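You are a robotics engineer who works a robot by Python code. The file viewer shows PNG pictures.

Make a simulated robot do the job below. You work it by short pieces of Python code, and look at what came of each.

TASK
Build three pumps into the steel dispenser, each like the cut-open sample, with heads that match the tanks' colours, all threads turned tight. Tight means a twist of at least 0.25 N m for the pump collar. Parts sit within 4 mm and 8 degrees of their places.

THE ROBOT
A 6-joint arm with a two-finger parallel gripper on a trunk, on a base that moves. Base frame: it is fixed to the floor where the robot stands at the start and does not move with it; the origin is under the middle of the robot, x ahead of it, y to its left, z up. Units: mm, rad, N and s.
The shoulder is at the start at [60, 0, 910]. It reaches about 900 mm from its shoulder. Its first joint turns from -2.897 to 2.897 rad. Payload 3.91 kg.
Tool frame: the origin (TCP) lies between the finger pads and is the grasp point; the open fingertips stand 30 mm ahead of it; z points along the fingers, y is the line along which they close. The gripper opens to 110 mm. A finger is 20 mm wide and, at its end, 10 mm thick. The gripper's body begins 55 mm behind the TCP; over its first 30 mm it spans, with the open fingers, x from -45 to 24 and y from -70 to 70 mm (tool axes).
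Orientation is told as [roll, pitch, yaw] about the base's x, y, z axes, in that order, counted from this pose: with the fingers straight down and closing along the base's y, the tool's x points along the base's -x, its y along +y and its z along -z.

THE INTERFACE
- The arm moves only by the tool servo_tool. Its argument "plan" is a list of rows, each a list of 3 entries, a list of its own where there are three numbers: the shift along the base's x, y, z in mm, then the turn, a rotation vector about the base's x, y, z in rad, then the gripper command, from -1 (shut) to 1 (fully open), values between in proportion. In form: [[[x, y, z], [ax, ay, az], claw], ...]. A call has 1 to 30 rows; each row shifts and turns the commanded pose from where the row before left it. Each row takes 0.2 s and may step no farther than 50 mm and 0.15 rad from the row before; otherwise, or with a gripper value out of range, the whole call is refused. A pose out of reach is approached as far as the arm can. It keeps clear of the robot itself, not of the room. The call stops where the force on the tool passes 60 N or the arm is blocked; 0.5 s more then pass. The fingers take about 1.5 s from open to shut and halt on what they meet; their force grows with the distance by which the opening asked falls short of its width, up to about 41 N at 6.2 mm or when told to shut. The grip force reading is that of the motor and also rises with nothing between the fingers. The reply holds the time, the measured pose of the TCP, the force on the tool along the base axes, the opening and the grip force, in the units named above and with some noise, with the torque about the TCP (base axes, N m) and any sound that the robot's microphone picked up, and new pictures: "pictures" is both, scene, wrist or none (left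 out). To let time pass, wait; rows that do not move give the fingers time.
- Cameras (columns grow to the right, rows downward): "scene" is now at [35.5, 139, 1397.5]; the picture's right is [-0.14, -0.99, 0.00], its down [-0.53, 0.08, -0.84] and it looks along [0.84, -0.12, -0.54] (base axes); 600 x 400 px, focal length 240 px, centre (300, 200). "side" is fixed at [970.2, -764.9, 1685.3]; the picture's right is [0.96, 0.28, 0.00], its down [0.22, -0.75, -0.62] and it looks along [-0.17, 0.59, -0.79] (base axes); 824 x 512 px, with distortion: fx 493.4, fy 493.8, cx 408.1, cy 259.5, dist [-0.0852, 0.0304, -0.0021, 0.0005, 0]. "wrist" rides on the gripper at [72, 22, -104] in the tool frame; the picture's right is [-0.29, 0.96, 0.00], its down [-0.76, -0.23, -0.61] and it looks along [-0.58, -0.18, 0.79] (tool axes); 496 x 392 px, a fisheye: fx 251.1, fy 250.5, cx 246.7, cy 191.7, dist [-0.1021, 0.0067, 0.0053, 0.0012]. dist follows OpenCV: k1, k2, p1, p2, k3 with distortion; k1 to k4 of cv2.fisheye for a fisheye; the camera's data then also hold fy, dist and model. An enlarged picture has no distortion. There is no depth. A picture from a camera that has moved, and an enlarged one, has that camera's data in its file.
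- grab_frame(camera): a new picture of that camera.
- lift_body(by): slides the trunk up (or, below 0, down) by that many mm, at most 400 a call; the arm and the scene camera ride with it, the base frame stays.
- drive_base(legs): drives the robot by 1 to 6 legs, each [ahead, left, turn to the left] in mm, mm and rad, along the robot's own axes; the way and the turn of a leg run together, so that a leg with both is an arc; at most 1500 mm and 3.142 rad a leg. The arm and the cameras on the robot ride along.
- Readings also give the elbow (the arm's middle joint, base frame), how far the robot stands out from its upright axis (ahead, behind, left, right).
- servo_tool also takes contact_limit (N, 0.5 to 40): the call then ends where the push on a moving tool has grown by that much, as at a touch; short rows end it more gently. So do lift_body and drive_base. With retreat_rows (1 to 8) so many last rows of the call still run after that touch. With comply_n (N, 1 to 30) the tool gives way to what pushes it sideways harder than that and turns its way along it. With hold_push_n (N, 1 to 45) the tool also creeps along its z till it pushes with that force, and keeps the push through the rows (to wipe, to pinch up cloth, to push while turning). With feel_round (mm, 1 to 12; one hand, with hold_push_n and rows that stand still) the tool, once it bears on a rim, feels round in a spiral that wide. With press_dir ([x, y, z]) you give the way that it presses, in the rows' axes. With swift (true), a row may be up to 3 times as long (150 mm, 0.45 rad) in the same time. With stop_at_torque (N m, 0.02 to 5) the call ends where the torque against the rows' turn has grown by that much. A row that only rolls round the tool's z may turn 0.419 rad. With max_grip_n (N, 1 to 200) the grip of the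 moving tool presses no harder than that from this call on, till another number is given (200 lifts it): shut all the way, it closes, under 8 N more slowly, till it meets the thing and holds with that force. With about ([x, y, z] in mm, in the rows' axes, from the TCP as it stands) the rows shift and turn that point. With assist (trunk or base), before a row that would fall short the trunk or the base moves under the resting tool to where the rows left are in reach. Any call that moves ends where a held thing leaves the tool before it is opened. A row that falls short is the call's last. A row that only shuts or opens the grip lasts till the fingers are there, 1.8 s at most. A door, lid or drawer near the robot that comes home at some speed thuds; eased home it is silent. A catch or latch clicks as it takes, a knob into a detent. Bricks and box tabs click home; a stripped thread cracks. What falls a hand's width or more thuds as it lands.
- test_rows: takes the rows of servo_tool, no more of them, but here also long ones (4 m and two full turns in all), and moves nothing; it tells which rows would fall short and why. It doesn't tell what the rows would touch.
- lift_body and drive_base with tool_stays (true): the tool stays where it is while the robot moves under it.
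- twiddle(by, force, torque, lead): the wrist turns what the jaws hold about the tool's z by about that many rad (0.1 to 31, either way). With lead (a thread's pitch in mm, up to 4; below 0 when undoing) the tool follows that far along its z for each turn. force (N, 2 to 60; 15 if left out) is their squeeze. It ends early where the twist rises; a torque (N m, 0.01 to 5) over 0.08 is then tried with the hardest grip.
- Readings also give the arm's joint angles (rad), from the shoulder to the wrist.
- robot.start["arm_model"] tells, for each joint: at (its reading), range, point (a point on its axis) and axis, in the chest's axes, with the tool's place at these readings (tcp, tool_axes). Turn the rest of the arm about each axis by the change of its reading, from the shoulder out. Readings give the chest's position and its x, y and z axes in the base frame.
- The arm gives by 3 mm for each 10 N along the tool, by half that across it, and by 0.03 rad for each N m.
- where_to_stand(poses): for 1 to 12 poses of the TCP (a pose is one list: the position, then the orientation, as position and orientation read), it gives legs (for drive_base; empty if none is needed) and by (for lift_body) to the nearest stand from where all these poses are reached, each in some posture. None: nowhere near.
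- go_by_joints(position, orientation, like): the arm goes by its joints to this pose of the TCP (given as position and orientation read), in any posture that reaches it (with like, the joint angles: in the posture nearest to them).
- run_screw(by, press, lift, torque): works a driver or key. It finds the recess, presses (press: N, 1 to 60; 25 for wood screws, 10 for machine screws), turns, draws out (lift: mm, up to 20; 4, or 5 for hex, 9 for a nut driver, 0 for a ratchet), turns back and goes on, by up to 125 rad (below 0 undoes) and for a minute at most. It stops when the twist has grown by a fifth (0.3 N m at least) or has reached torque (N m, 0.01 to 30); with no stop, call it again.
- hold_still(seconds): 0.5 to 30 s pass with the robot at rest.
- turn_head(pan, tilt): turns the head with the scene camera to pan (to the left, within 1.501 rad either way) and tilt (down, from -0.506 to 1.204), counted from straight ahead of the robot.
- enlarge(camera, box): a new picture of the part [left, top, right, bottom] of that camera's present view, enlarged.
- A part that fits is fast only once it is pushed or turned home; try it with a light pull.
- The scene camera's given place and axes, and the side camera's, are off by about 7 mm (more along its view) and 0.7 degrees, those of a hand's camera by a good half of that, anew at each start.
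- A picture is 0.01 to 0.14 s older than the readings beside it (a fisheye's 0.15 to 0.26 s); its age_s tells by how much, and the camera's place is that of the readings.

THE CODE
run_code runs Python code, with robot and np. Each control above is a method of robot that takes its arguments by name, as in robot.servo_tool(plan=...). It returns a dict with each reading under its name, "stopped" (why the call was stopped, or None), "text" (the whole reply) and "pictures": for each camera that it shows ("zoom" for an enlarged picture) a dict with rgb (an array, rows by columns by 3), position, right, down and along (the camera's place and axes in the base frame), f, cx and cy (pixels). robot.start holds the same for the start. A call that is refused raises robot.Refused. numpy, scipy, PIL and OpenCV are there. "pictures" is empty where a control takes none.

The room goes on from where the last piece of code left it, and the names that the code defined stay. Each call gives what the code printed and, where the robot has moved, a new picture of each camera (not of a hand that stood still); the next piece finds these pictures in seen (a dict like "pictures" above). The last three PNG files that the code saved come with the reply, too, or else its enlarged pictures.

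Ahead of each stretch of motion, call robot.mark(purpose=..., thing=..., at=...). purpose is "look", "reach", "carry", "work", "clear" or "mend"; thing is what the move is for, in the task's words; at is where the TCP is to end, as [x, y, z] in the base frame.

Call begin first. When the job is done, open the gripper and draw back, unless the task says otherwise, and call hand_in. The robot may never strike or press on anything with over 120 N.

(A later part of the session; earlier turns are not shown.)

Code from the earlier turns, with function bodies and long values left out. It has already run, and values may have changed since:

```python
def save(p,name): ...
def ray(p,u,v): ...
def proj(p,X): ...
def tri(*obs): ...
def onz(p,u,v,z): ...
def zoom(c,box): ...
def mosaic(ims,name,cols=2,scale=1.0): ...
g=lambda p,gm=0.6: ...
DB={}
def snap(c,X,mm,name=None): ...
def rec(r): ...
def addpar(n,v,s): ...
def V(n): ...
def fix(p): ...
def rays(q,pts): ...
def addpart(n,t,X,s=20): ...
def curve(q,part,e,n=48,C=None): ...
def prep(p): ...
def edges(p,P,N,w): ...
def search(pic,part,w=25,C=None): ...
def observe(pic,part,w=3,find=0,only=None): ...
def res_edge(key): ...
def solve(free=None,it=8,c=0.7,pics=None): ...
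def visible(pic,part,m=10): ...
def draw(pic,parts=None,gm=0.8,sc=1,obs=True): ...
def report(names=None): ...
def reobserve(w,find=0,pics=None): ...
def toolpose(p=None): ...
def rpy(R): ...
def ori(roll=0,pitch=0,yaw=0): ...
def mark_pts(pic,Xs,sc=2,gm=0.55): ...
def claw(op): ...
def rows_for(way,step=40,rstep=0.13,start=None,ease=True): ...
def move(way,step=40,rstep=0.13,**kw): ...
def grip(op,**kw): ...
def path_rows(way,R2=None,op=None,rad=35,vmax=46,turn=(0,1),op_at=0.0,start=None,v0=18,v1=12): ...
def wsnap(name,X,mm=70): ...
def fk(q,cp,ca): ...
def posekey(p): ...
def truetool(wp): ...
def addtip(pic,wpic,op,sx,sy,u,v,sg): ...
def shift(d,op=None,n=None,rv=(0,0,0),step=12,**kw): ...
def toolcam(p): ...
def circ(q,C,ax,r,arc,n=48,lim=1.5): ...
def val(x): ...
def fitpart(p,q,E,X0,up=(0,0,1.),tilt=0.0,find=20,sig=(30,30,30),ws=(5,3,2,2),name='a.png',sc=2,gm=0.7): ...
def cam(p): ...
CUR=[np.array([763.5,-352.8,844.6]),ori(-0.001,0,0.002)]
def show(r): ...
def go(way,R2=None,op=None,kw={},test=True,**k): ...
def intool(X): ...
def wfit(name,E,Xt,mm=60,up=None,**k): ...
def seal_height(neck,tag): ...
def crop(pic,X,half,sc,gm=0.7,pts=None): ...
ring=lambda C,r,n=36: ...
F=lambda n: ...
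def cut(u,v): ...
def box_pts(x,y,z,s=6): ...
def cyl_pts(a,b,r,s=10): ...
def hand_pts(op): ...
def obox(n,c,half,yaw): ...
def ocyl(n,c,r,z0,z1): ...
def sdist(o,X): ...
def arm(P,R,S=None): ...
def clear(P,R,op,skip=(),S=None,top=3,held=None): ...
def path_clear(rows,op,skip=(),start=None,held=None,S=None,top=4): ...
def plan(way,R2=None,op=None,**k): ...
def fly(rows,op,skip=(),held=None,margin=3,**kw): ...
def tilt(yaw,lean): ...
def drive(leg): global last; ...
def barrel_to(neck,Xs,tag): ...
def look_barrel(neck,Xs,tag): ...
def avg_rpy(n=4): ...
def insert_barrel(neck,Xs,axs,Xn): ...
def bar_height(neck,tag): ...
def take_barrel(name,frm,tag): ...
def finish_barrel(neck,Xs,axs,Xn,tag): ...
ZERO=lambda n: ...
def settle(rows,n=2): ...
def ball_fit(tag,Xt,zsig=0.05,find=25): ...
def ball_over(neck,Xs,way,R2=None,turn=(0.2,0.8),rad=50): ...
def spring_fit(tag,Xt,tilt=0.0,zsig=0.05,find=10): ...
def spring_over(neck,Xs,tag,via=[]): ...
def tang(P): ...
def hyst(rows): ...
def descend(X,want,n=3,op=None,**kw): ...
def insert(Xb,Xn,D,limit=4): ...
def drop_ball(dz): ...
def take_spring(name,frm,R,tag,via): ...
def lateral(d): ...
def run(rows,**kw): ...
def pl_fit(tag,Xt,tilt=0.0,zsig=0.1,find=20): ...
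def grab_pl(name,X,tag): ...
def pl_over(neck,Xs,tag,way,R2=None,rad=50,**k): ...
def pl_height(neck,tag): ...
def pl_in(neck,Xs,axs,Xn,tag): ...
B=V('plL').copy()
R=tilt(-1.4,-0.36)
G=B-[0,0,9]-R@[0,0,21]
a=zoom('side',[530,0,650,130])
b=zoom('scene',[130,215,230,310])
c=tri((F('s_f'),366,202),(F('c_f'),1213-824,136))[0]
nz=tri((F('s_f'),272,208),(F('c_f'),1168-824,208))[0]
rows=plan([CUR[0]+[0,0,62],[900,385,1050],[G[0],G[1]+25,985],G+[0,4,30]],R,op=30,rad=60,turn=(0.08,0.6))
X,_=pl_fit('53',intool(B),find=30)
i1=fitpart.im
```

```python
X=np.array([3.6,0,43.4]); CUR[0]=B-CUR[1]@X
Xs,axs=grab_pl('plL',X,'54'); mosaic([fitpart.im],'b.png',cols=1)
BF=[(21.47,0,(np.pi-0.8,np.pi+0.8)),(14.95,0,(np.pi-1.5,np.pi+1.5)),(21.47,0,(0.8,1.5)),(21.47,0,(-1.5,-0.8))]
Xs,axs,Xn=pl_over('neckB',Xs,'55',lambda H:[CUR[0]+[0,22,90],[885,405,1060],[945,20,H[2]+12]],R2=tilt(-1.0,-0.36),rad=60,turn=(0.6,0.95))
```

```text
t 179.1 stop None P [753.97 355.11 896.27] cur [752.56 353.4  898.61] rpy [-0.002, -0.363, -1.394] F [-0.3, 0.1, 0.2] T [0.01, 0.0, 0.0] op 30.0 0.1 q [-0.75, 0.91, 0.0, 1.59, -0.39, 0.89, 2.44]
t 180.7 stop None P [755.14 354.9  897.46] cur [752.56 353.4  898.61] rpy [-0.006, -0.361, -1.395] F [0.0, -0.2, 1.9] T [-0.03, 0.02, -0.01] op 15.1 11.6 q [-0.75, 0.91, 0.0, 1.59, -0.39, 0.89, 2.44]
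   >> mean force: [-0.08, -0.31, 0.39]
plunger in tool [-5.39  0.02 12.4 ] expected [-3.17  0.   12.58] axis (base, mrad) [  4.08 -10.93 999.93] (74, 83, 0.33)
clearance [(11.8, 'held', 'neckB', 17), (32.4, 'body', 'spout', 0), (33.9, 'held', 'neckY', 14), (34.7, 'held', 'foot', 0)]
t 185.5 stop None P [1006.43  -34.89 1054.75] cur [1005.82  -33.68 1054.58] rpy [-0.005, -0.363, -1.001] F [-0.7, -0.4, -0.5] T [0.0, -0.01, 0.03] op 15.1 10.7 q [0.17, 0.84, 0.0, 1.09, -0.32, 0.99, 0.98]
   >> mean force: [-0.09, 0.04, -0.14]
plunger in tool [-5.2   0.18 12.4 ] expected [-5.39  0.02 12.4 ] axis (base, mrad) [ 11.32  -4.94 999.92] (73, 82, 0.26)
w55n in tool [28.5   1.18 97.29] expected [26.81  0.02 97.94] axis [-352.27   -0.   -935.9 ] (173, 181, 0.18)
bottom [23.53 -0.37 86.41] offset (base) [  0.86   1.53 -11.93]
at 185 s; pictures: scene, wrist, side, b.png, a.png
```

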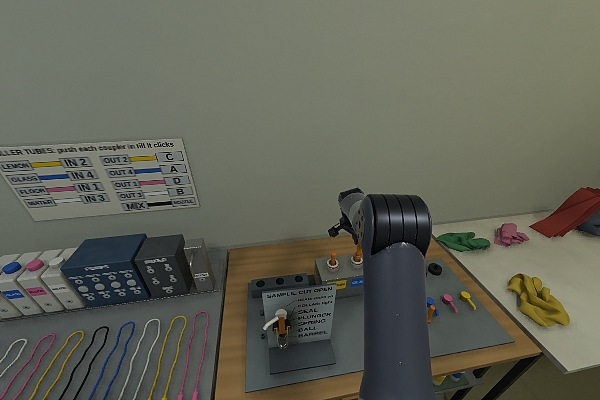

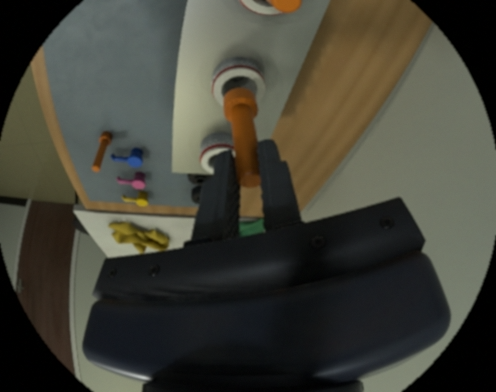

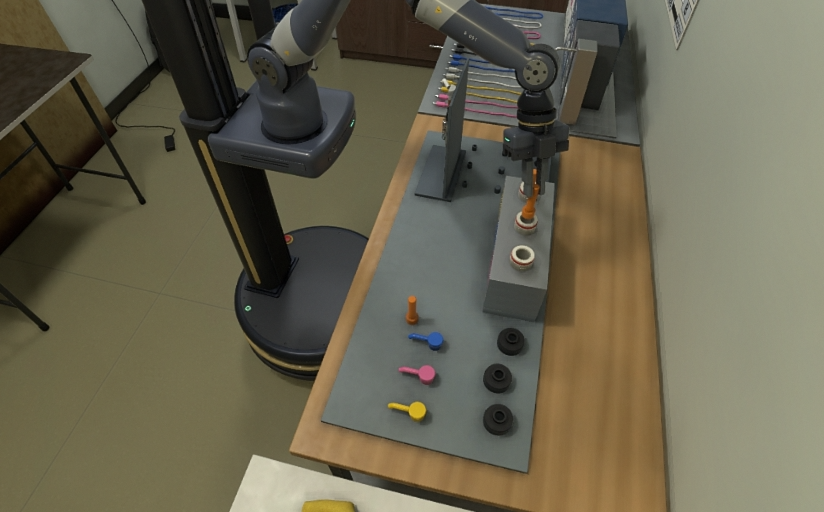

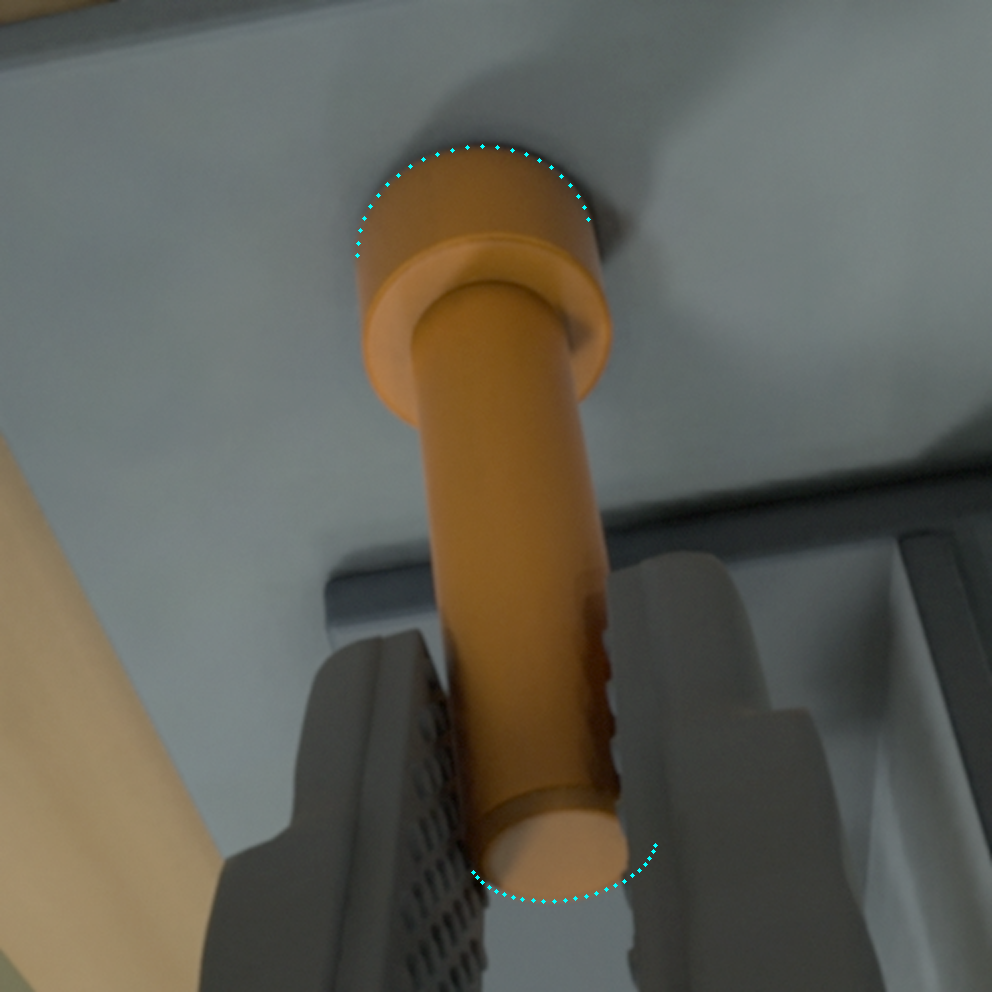

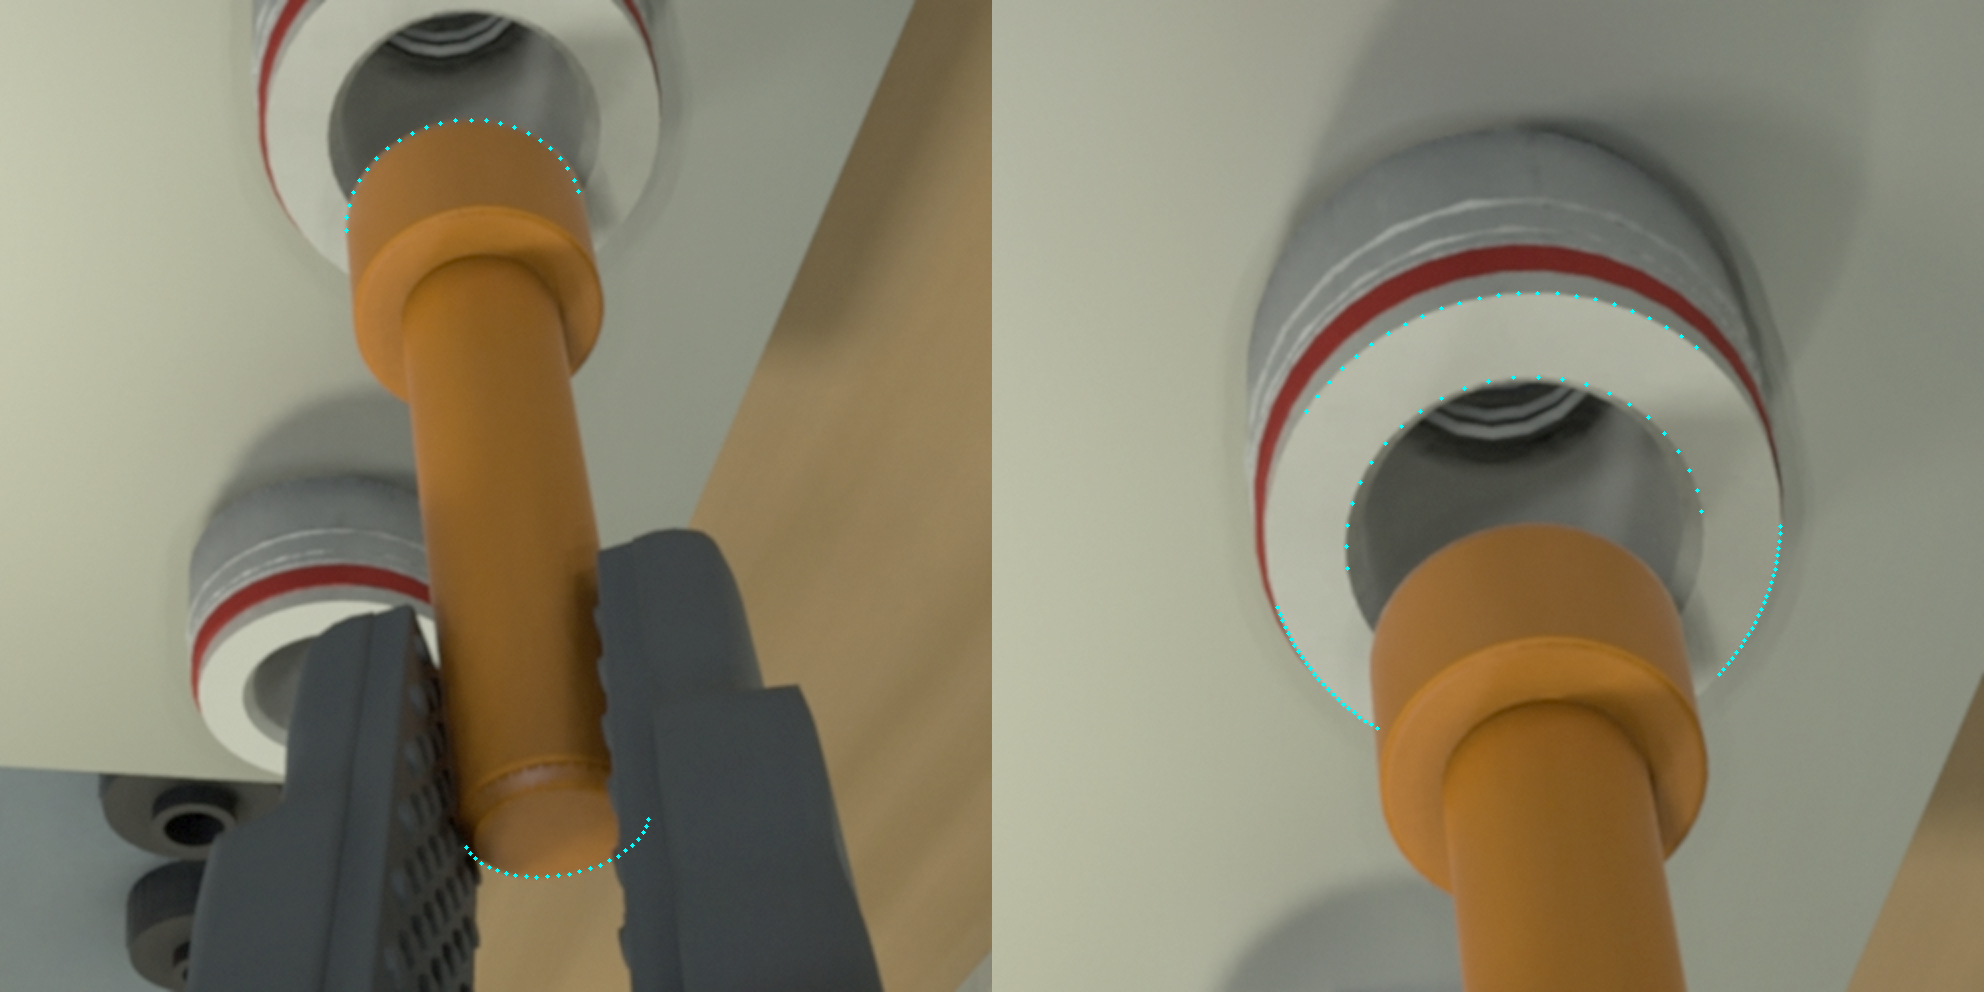

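```python
r=pl_in('neckB',Xs,axs,Xn,'56')
print(r['text'])
pl_height('neckB','56')
```

```text
offset [0.86 1.53] commanded [0.64 0.7 ]
t 187.8 stop None P [1006.74  -31.29 1009.68] cur [1006.46  -35.12 1009.14] rpy [-0.001, -0.361, -1.001] F [-0.1, -1.6, 0.2] T [-0.11, 0.03, -0.02] op 15.1 11.5 q [0.17, 0.9, 0.0, 1.13, -0.34, 0.89, 1.03]
clock: 187.8
position: [1007.0, -31.2, 1010.1]
orientation: [0.001, -0.36, -1.003]
force: [-0.1, -1.6, 0.2]
wrist_torque: [-0.11, 0.03, -0.02]
opening: 15.1
grip_force: 11.5
joint angles: [0.169, 0.902, 0.0, 1.127, -0.344, 0.894, 1.026]
elbow: [681.3, 74.2, 1375.7]
joints allow a turn about the tool's z of: [1.92, -4.014]
trunk travel left (down, up): [-569.0, 21.0]
robot x, y, heading: [358.2, 120.8, 0.008]
stands out: [696.0, 296.0, 296.0, 296.0]
chest position: [360.0, 118.5, 1128.8]
chest axes: [[1.0, 0.0046, -0.0011], [-0.0046, 1.0, 0.0], [0.0011, 0.0, 1.0]]
head pan, tilt: [-0.145, 0.565]
at 188 s; pictures: scene, wrist, side, b.png
```

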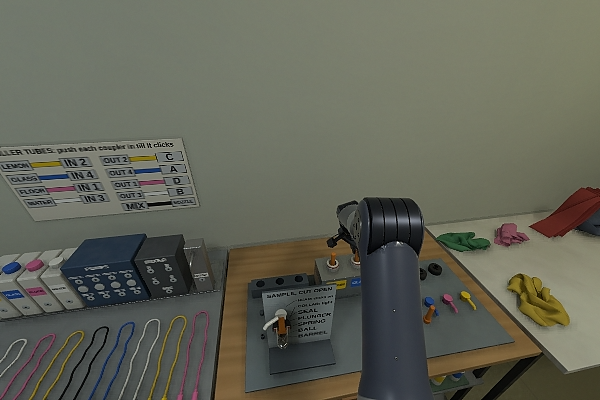

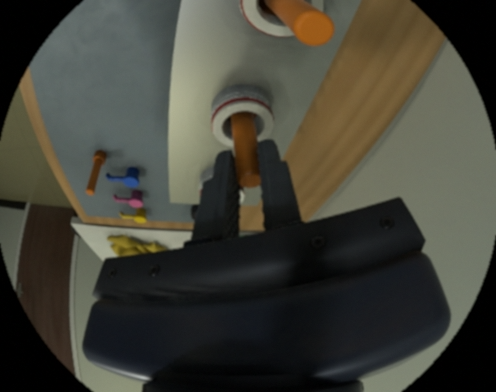

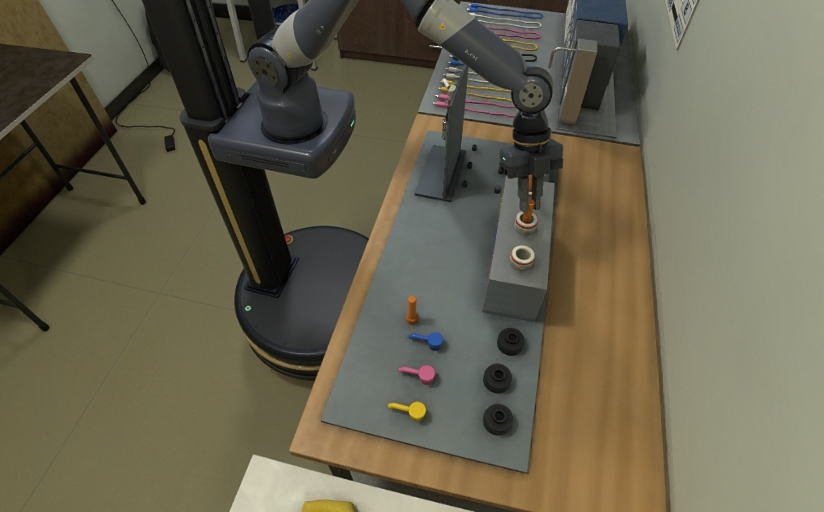

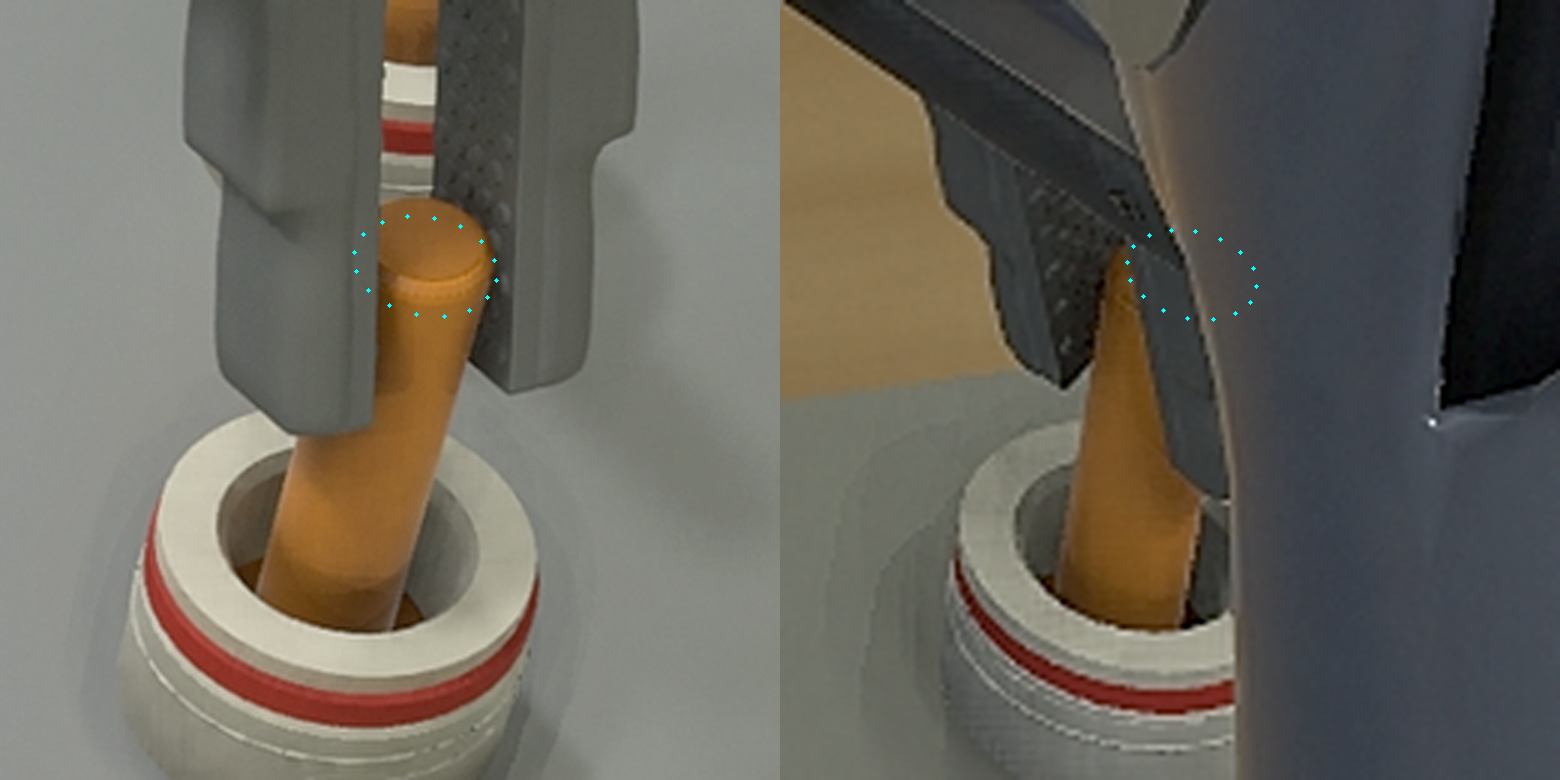

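```python
p=robot.enlarge(camera='scene',box=[255,285,335,365])['pictures']['zoom']
from PIL import Image
im=Image.fromarray(p['rgb']); print(im.size); im.resize((im.size[0]*2,im.size[1]*2),Image.LANCZOS).save('a.png')
p=robot.enlarge(camera='scene',box=[262,305,302,352])['pictures']['zoom']
im=Image.fromarray(p['rgb']); print(im.size); im.resize((im.size[0]*2,im.size[1]*2),Image.LANCZOS).save('b.png')
```

```text
(600, 400)
(600, 400)
at 188 s; pictures: a.png, b.png
```

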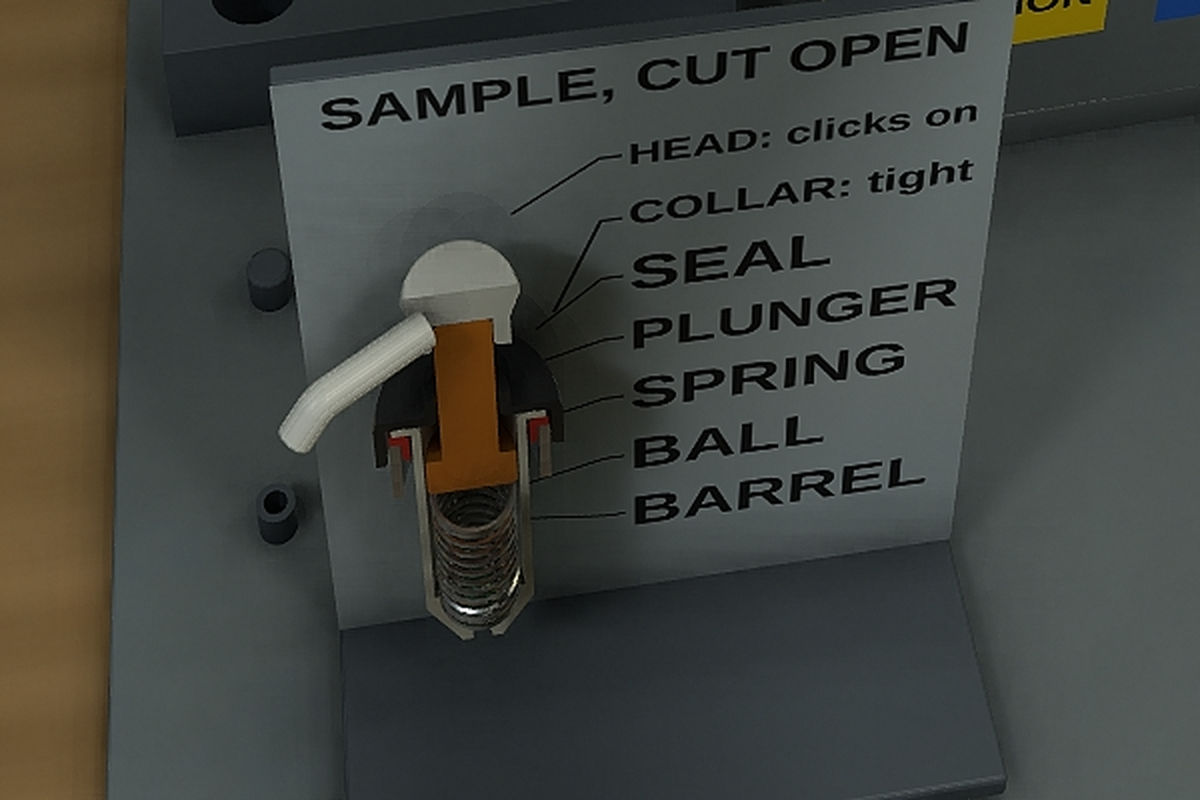

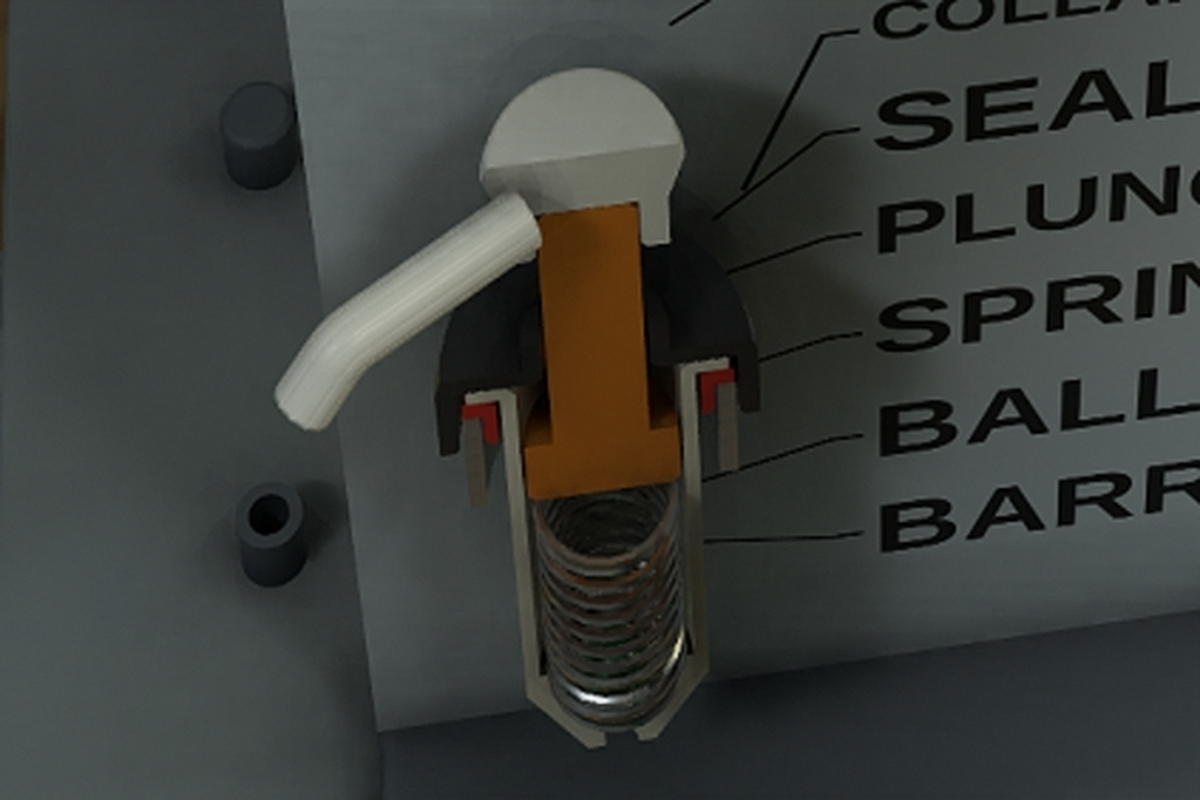

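```python
ocyl('stemB',V('neckB'),9,950,1001)
R=CUR[1].copy(); up=R.T@[0,0,1.]
want=np.array([0,0,21.])+9*up
G=V('plR')-R@want
print('grasp',G,clear(G,R,30,skip=['plR','plRb']))
Hn=V('neckP')+[0,0,7.4+45.6]-R@want
print('at neckP',Hn,clear(Hn,R,30), arm(Hn+[0,0,55],R)[2])
robot.mark(purpose='clear',thing='plunger',at=(CUR[0]+[0,0,50]).tolist())
run([[[0,0,0],[0,0,0],claw(30)]]*2,max_grip_n=200)
H=G+[0,0,32]
robot.mark(purpose='reach',thing='plunger',at=G.tolist())
rows=settle(plan([CUR[0]+[0,0,48],np.r_[H[0]+15,H[1]+20,CUR[0][2]+48],H+[0,0,15],H],op=30,rad=60,v0=12),2)
print(len(rows),path_clear(rows,30,['stemB']),path_clear(rows[2:],30,[]) )
fly(rows,30,skip=['stemB'])
X,ax=pl_fit('57',intool(V('plR'))); mosaic([fitpart.im],'a.png')
pl_height('neckB','57')
```

```text
grasp [ 823.57 -246.18  898.5 ] [(43.4, 'finger', 'headBs'), (54.8, 'finger', 'headB'), (96.7, 'finger', 'headPs')]
at neckP [1011.94 -130.16 1009.78] [(23.2, 'finger', 'neckP'), (48.4, 'finger', 'disp'), (56.2, 'finger', 'stemB')] 597.8373691658492
t 188.5 stop None P [1006.85  -31.39 1010.78] cur [1006.46  -35.12 1009.14] rpy [-0.002, -0.362, -1.002] F [1.0, 0.3, -0.2] T [0.0, 0.0, 0.02] op 30.1 0.1 q [0.17, 0.9, 0.0, 1.13, -0.34, 0.9, 1.03]
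   >> mean force: [0.01, -0.3, -0.15]
13 [(12.1, 'finger', 'plR', 10), (32.3, 'finger', 'neckB', 0), (57.5, 'finger', 'disp', 0), (58.9, 'finger', 'stemY', 0)] [(-7.3, 'finger', 'plR', 7), (-7.2, 'finger', 'stemB', 0), (23.2, 'finger', 'neckB', 0), (25.9, 'finger', 'plRb', 8)]
clearance [(12.1, 'finger', 'plR', 10), (32.3, 'finger', 'neckB', 0), (57.5, 'finger', 'disp', 0), (58.9, 'finger', 'stemY', 0)]
t 191.2 stop None P [ 822.59 -244.57  931.18] cur [ 823.57 -246.18  930.5 ] rpy [-0.001, -0.36, -1.002] F [0.0, 1.0, -0.2] T [-0.04, 0.01, 0.0] op 30.1 0.1 q [0.7, 0.88, 0.0, 1.49, -0.26, 0.44, 0.53]
   >> mean force: [0.07, -0.3, -0.48]
plunger in tool [ 7.11 -0.79 42.61] expected [ 8.1   0.   42.53] axis (base, mrad) [  -0.    0. 1000.] (51, 88, 0.87)
at 191 s; pictures: scene, wrist, side, a.png, b.png
```

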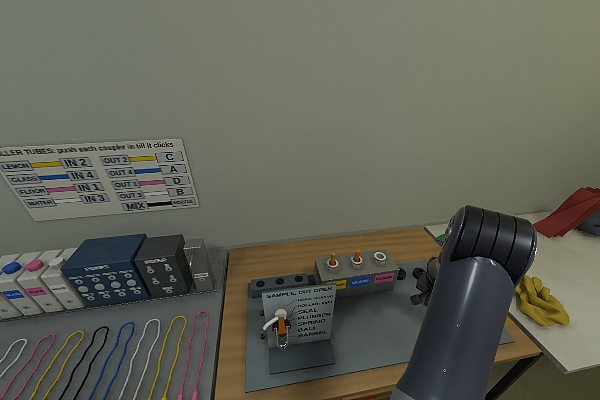

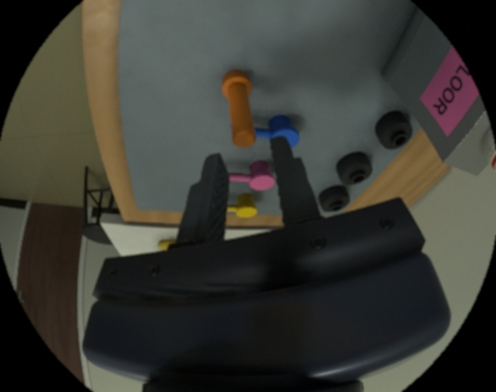

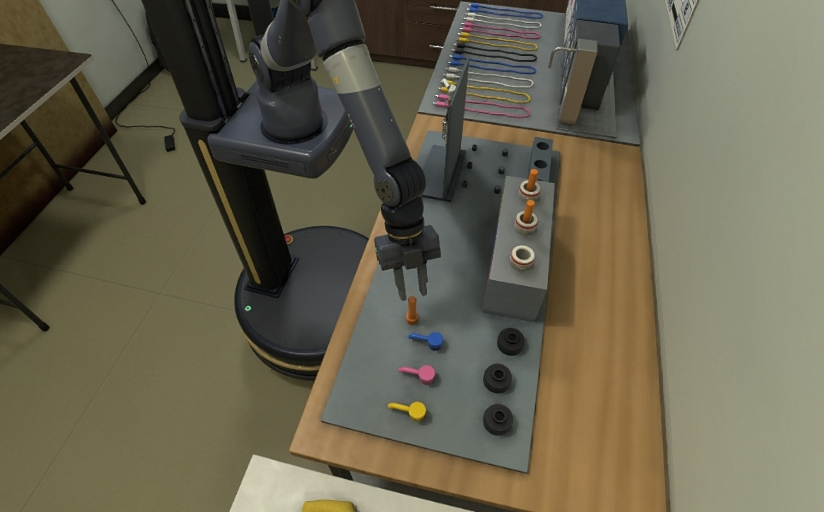

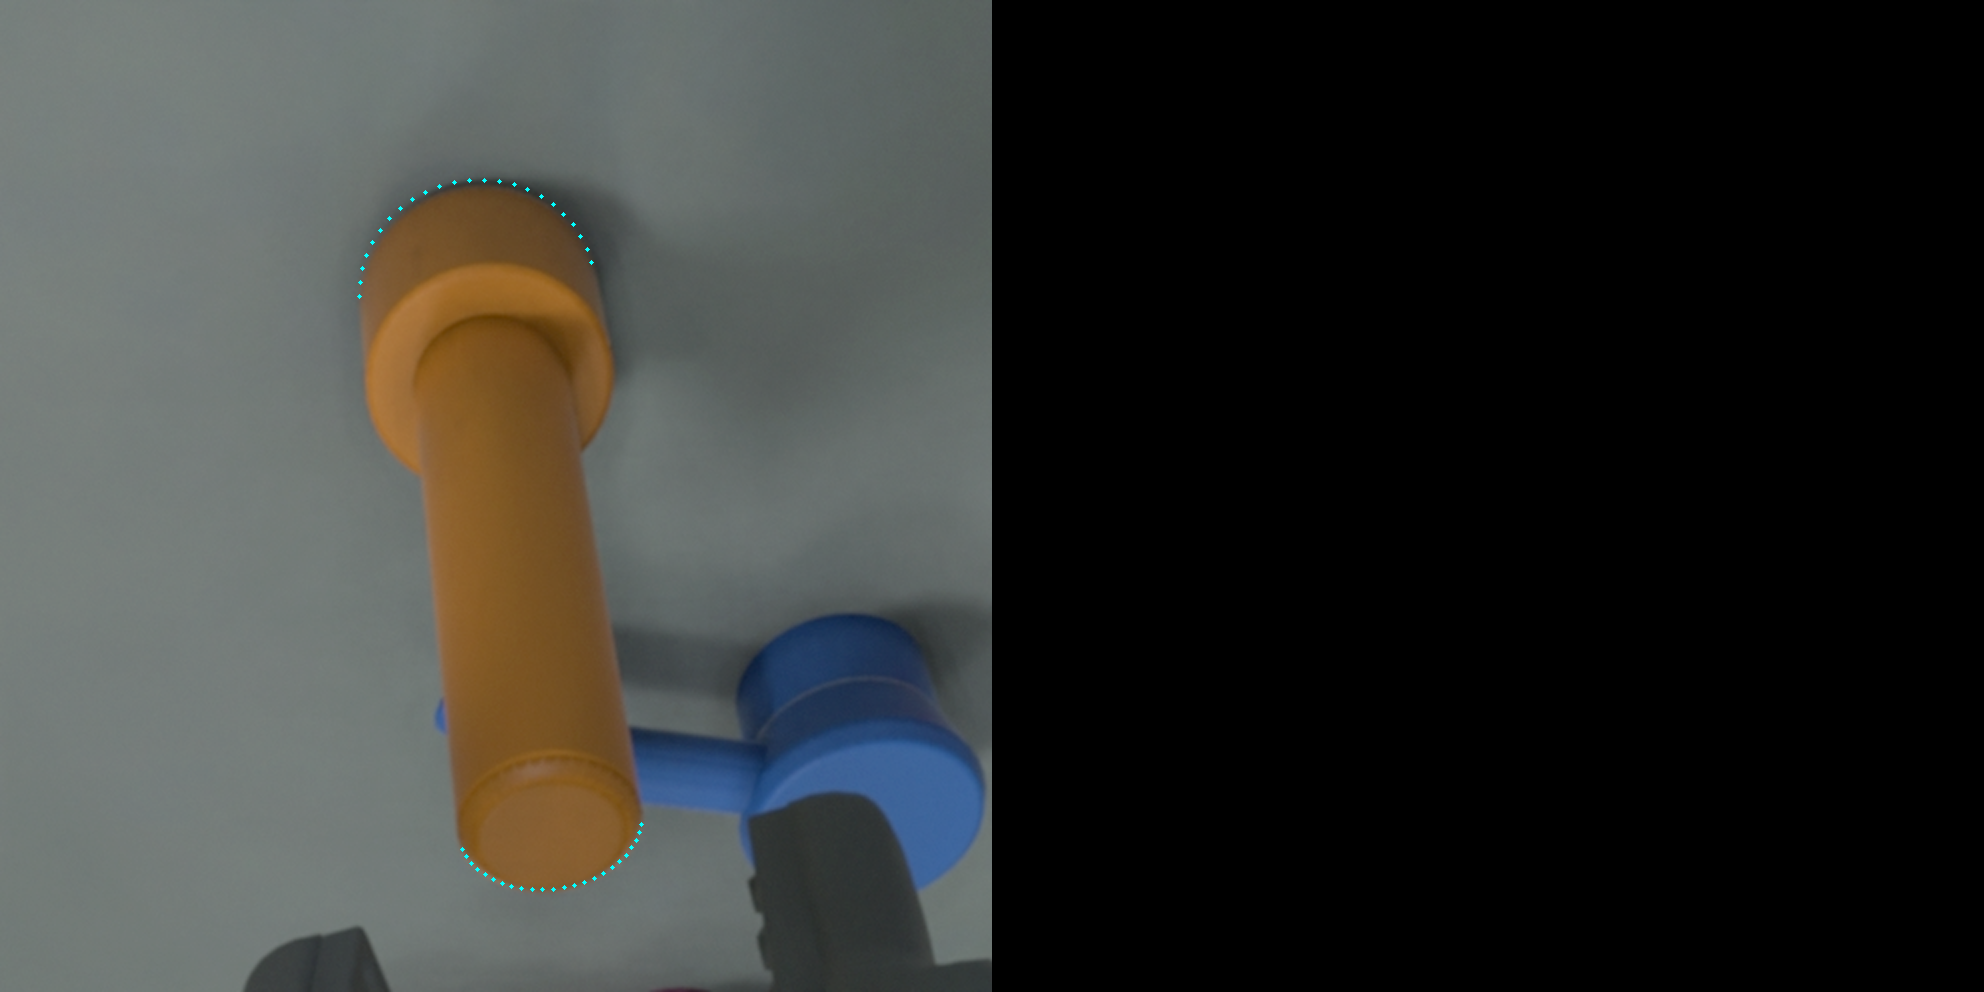

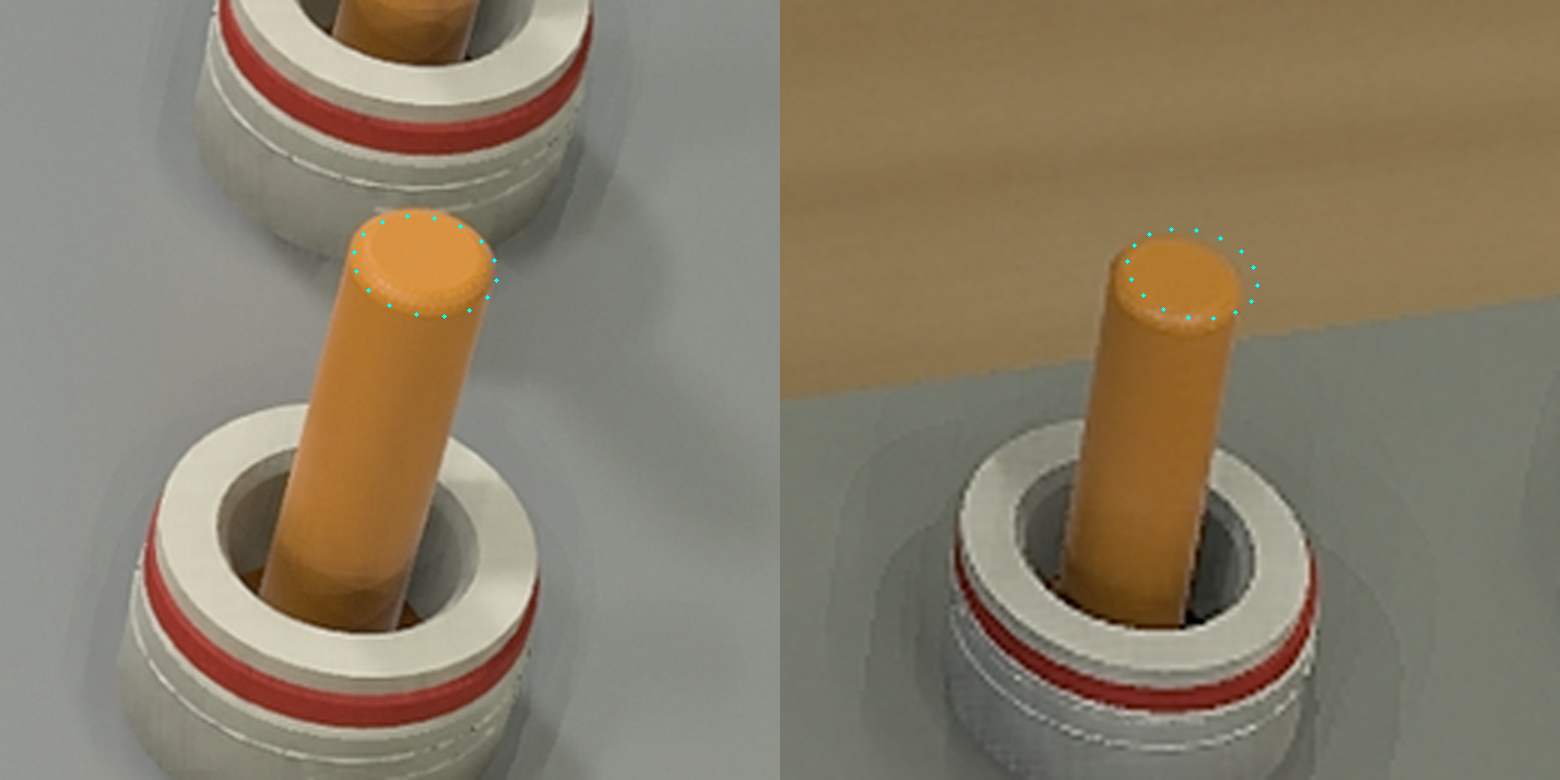

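```python
Xs,axs=grab_pl('plR',X,'58'); i0=fitpart.im
Xs,axs,Xn=pl_over('neckP',Xs,'59',lambda H:[CUR[0]+[0,0,50],np.r_[CUR[0][:2]+0.4*(H-CUR[0])[:2],H[2]+14],np.r_[H[:2]-0.1*(H-CUR[0])[:2],H[2]+14]],rad=60)
mosaic([i0],'b.png',1,0.6)
```

```text
t 192.1 stop None P [ 823.3  -244.7   899.94] cur [ 823.87 -246.92  898.78] rpy [-0.001, -0.36, -1.001] F [-0.4, 0.5, 0.0] T [0.02, -0.02, 0.0] op 30.1 0.1 q [0.7, 0.95, 0.0, 1.48, -0.29, 0.38, 0.56]
t 193.8 stop None P [ 822.94 -244.44  898.95] cur [ 823.87 -246.92  898.78] rpy [0.005, -0.36, -1.004] F [0.9, 1.3, 1.2] T [0.04, -0.04, -0.01] op 14.6 11.6 q [0.7, 0.95, 0.0, 1.48, -0.28, 0.38, 0.56]
   >> mean force: [0.05, 0.02, 0.55]
plunger in tool [-3.49  0.99 12.61] expected [-3.17 -0.   12.58] axis (base, mrad) [  1.91   8.8  999.96] (72, 79, 0.18)
clearance [(11.8, 'held', 'neckP', 9), (23.2, 'held', 'headBs', 0), (37.0, 'held', 'disp', 9), (44.8, 'held', 'headB', 1)]
t 196.3 stop None P [1012.3  -128.97 1057.42] cur [1010.93 -130.43 1055.5 ] rpy [0.001, -0.359, -1.002] F [-0.3, -0.2, 0.2] T [-0.02, 0.0, -0.05] op 14.6 11.5 q [0.33, 0.92, 0.0, 0.93, -0.26, 1.02, 0.78]
   >> mean force: [-0.35, 0.19, -0.39]
plunger in tool [-3.04  0.63 12.61] expected [-3.49  0.99 12.61] axis (base, mrad) [ -2.69  13.64 999.9 ] (83, 85, 0.27)
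w59n in tool [29.69 -0.08 99.35] expected [28.71  0.99 98.15] axis [-352.27   -0.   -935.9 ] (175, 181, 0.15)
bottom [23.97  0.23 87.28] offset (base) [ -0.86   0.76 -13.31]
at 196 s; pictures: scene, wrist, side, a.png, b.png
```

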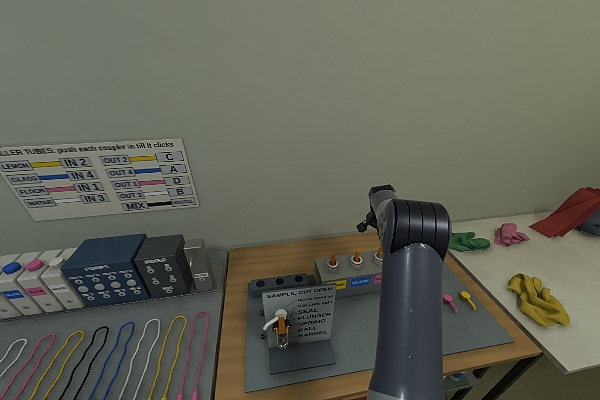

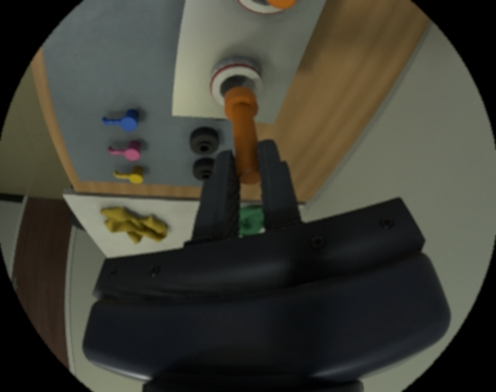

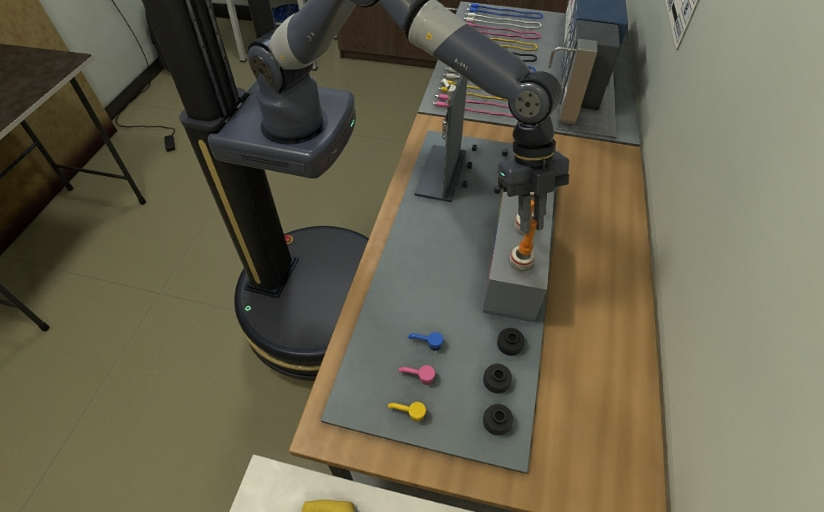

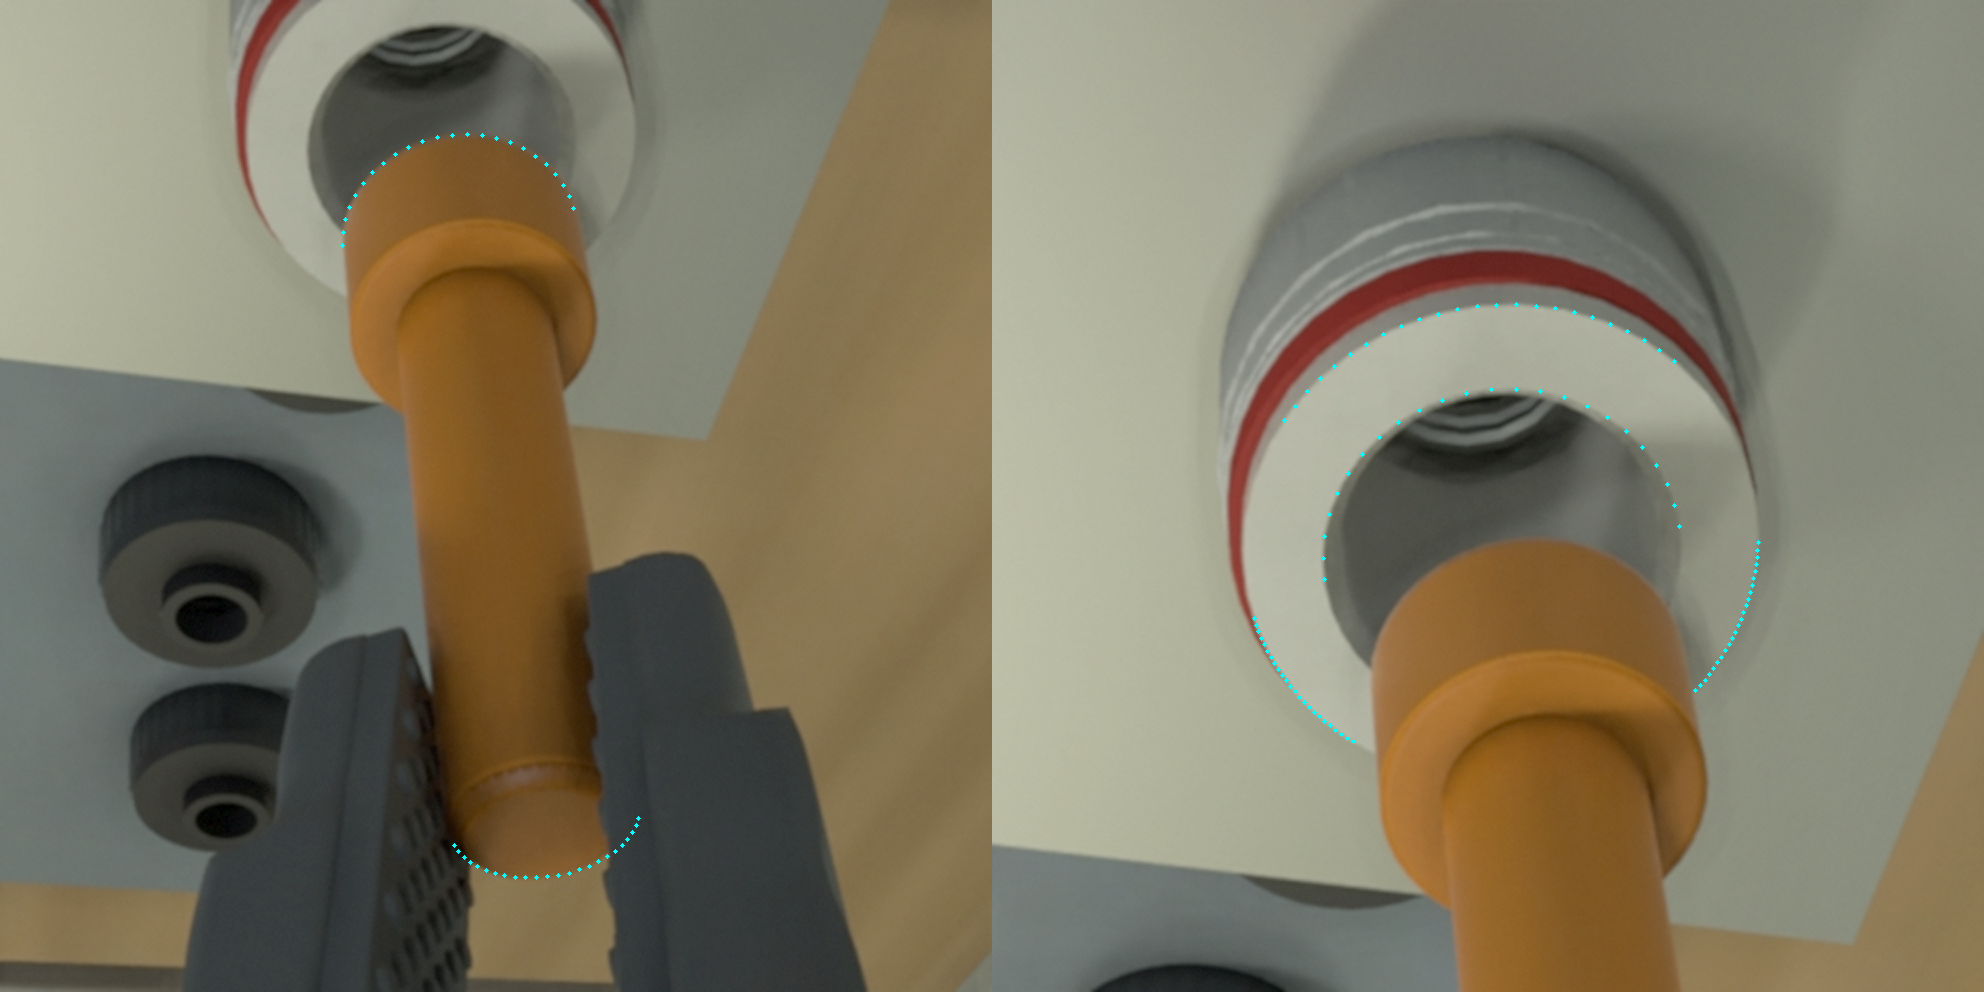

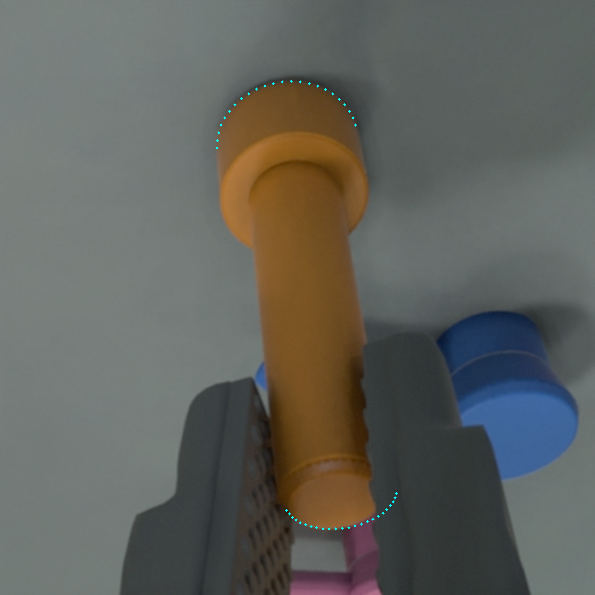

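```python
r=pl_in('neckP',Xs,axs,Xn,'60')
pl_height('neckP','60')
```

```text
offset [-0.86  0.76] commanded [-1.    0.42]
t 198.5 stop None P [1010.87 -129.38 1010.14] cur [1011.11 -129.85 1010.15] rpy [0.001, -0.362, -1.002] F [-0.3, 0.6, 6.0] T [-0.01, 0.08, 0.0] op 14.6 11.1 q [0.33, 0.98, 0.0, 0.98, -0.28, 0.91, 0.82]
at 199 s; pictures: scene, wrist, side, b.png
```

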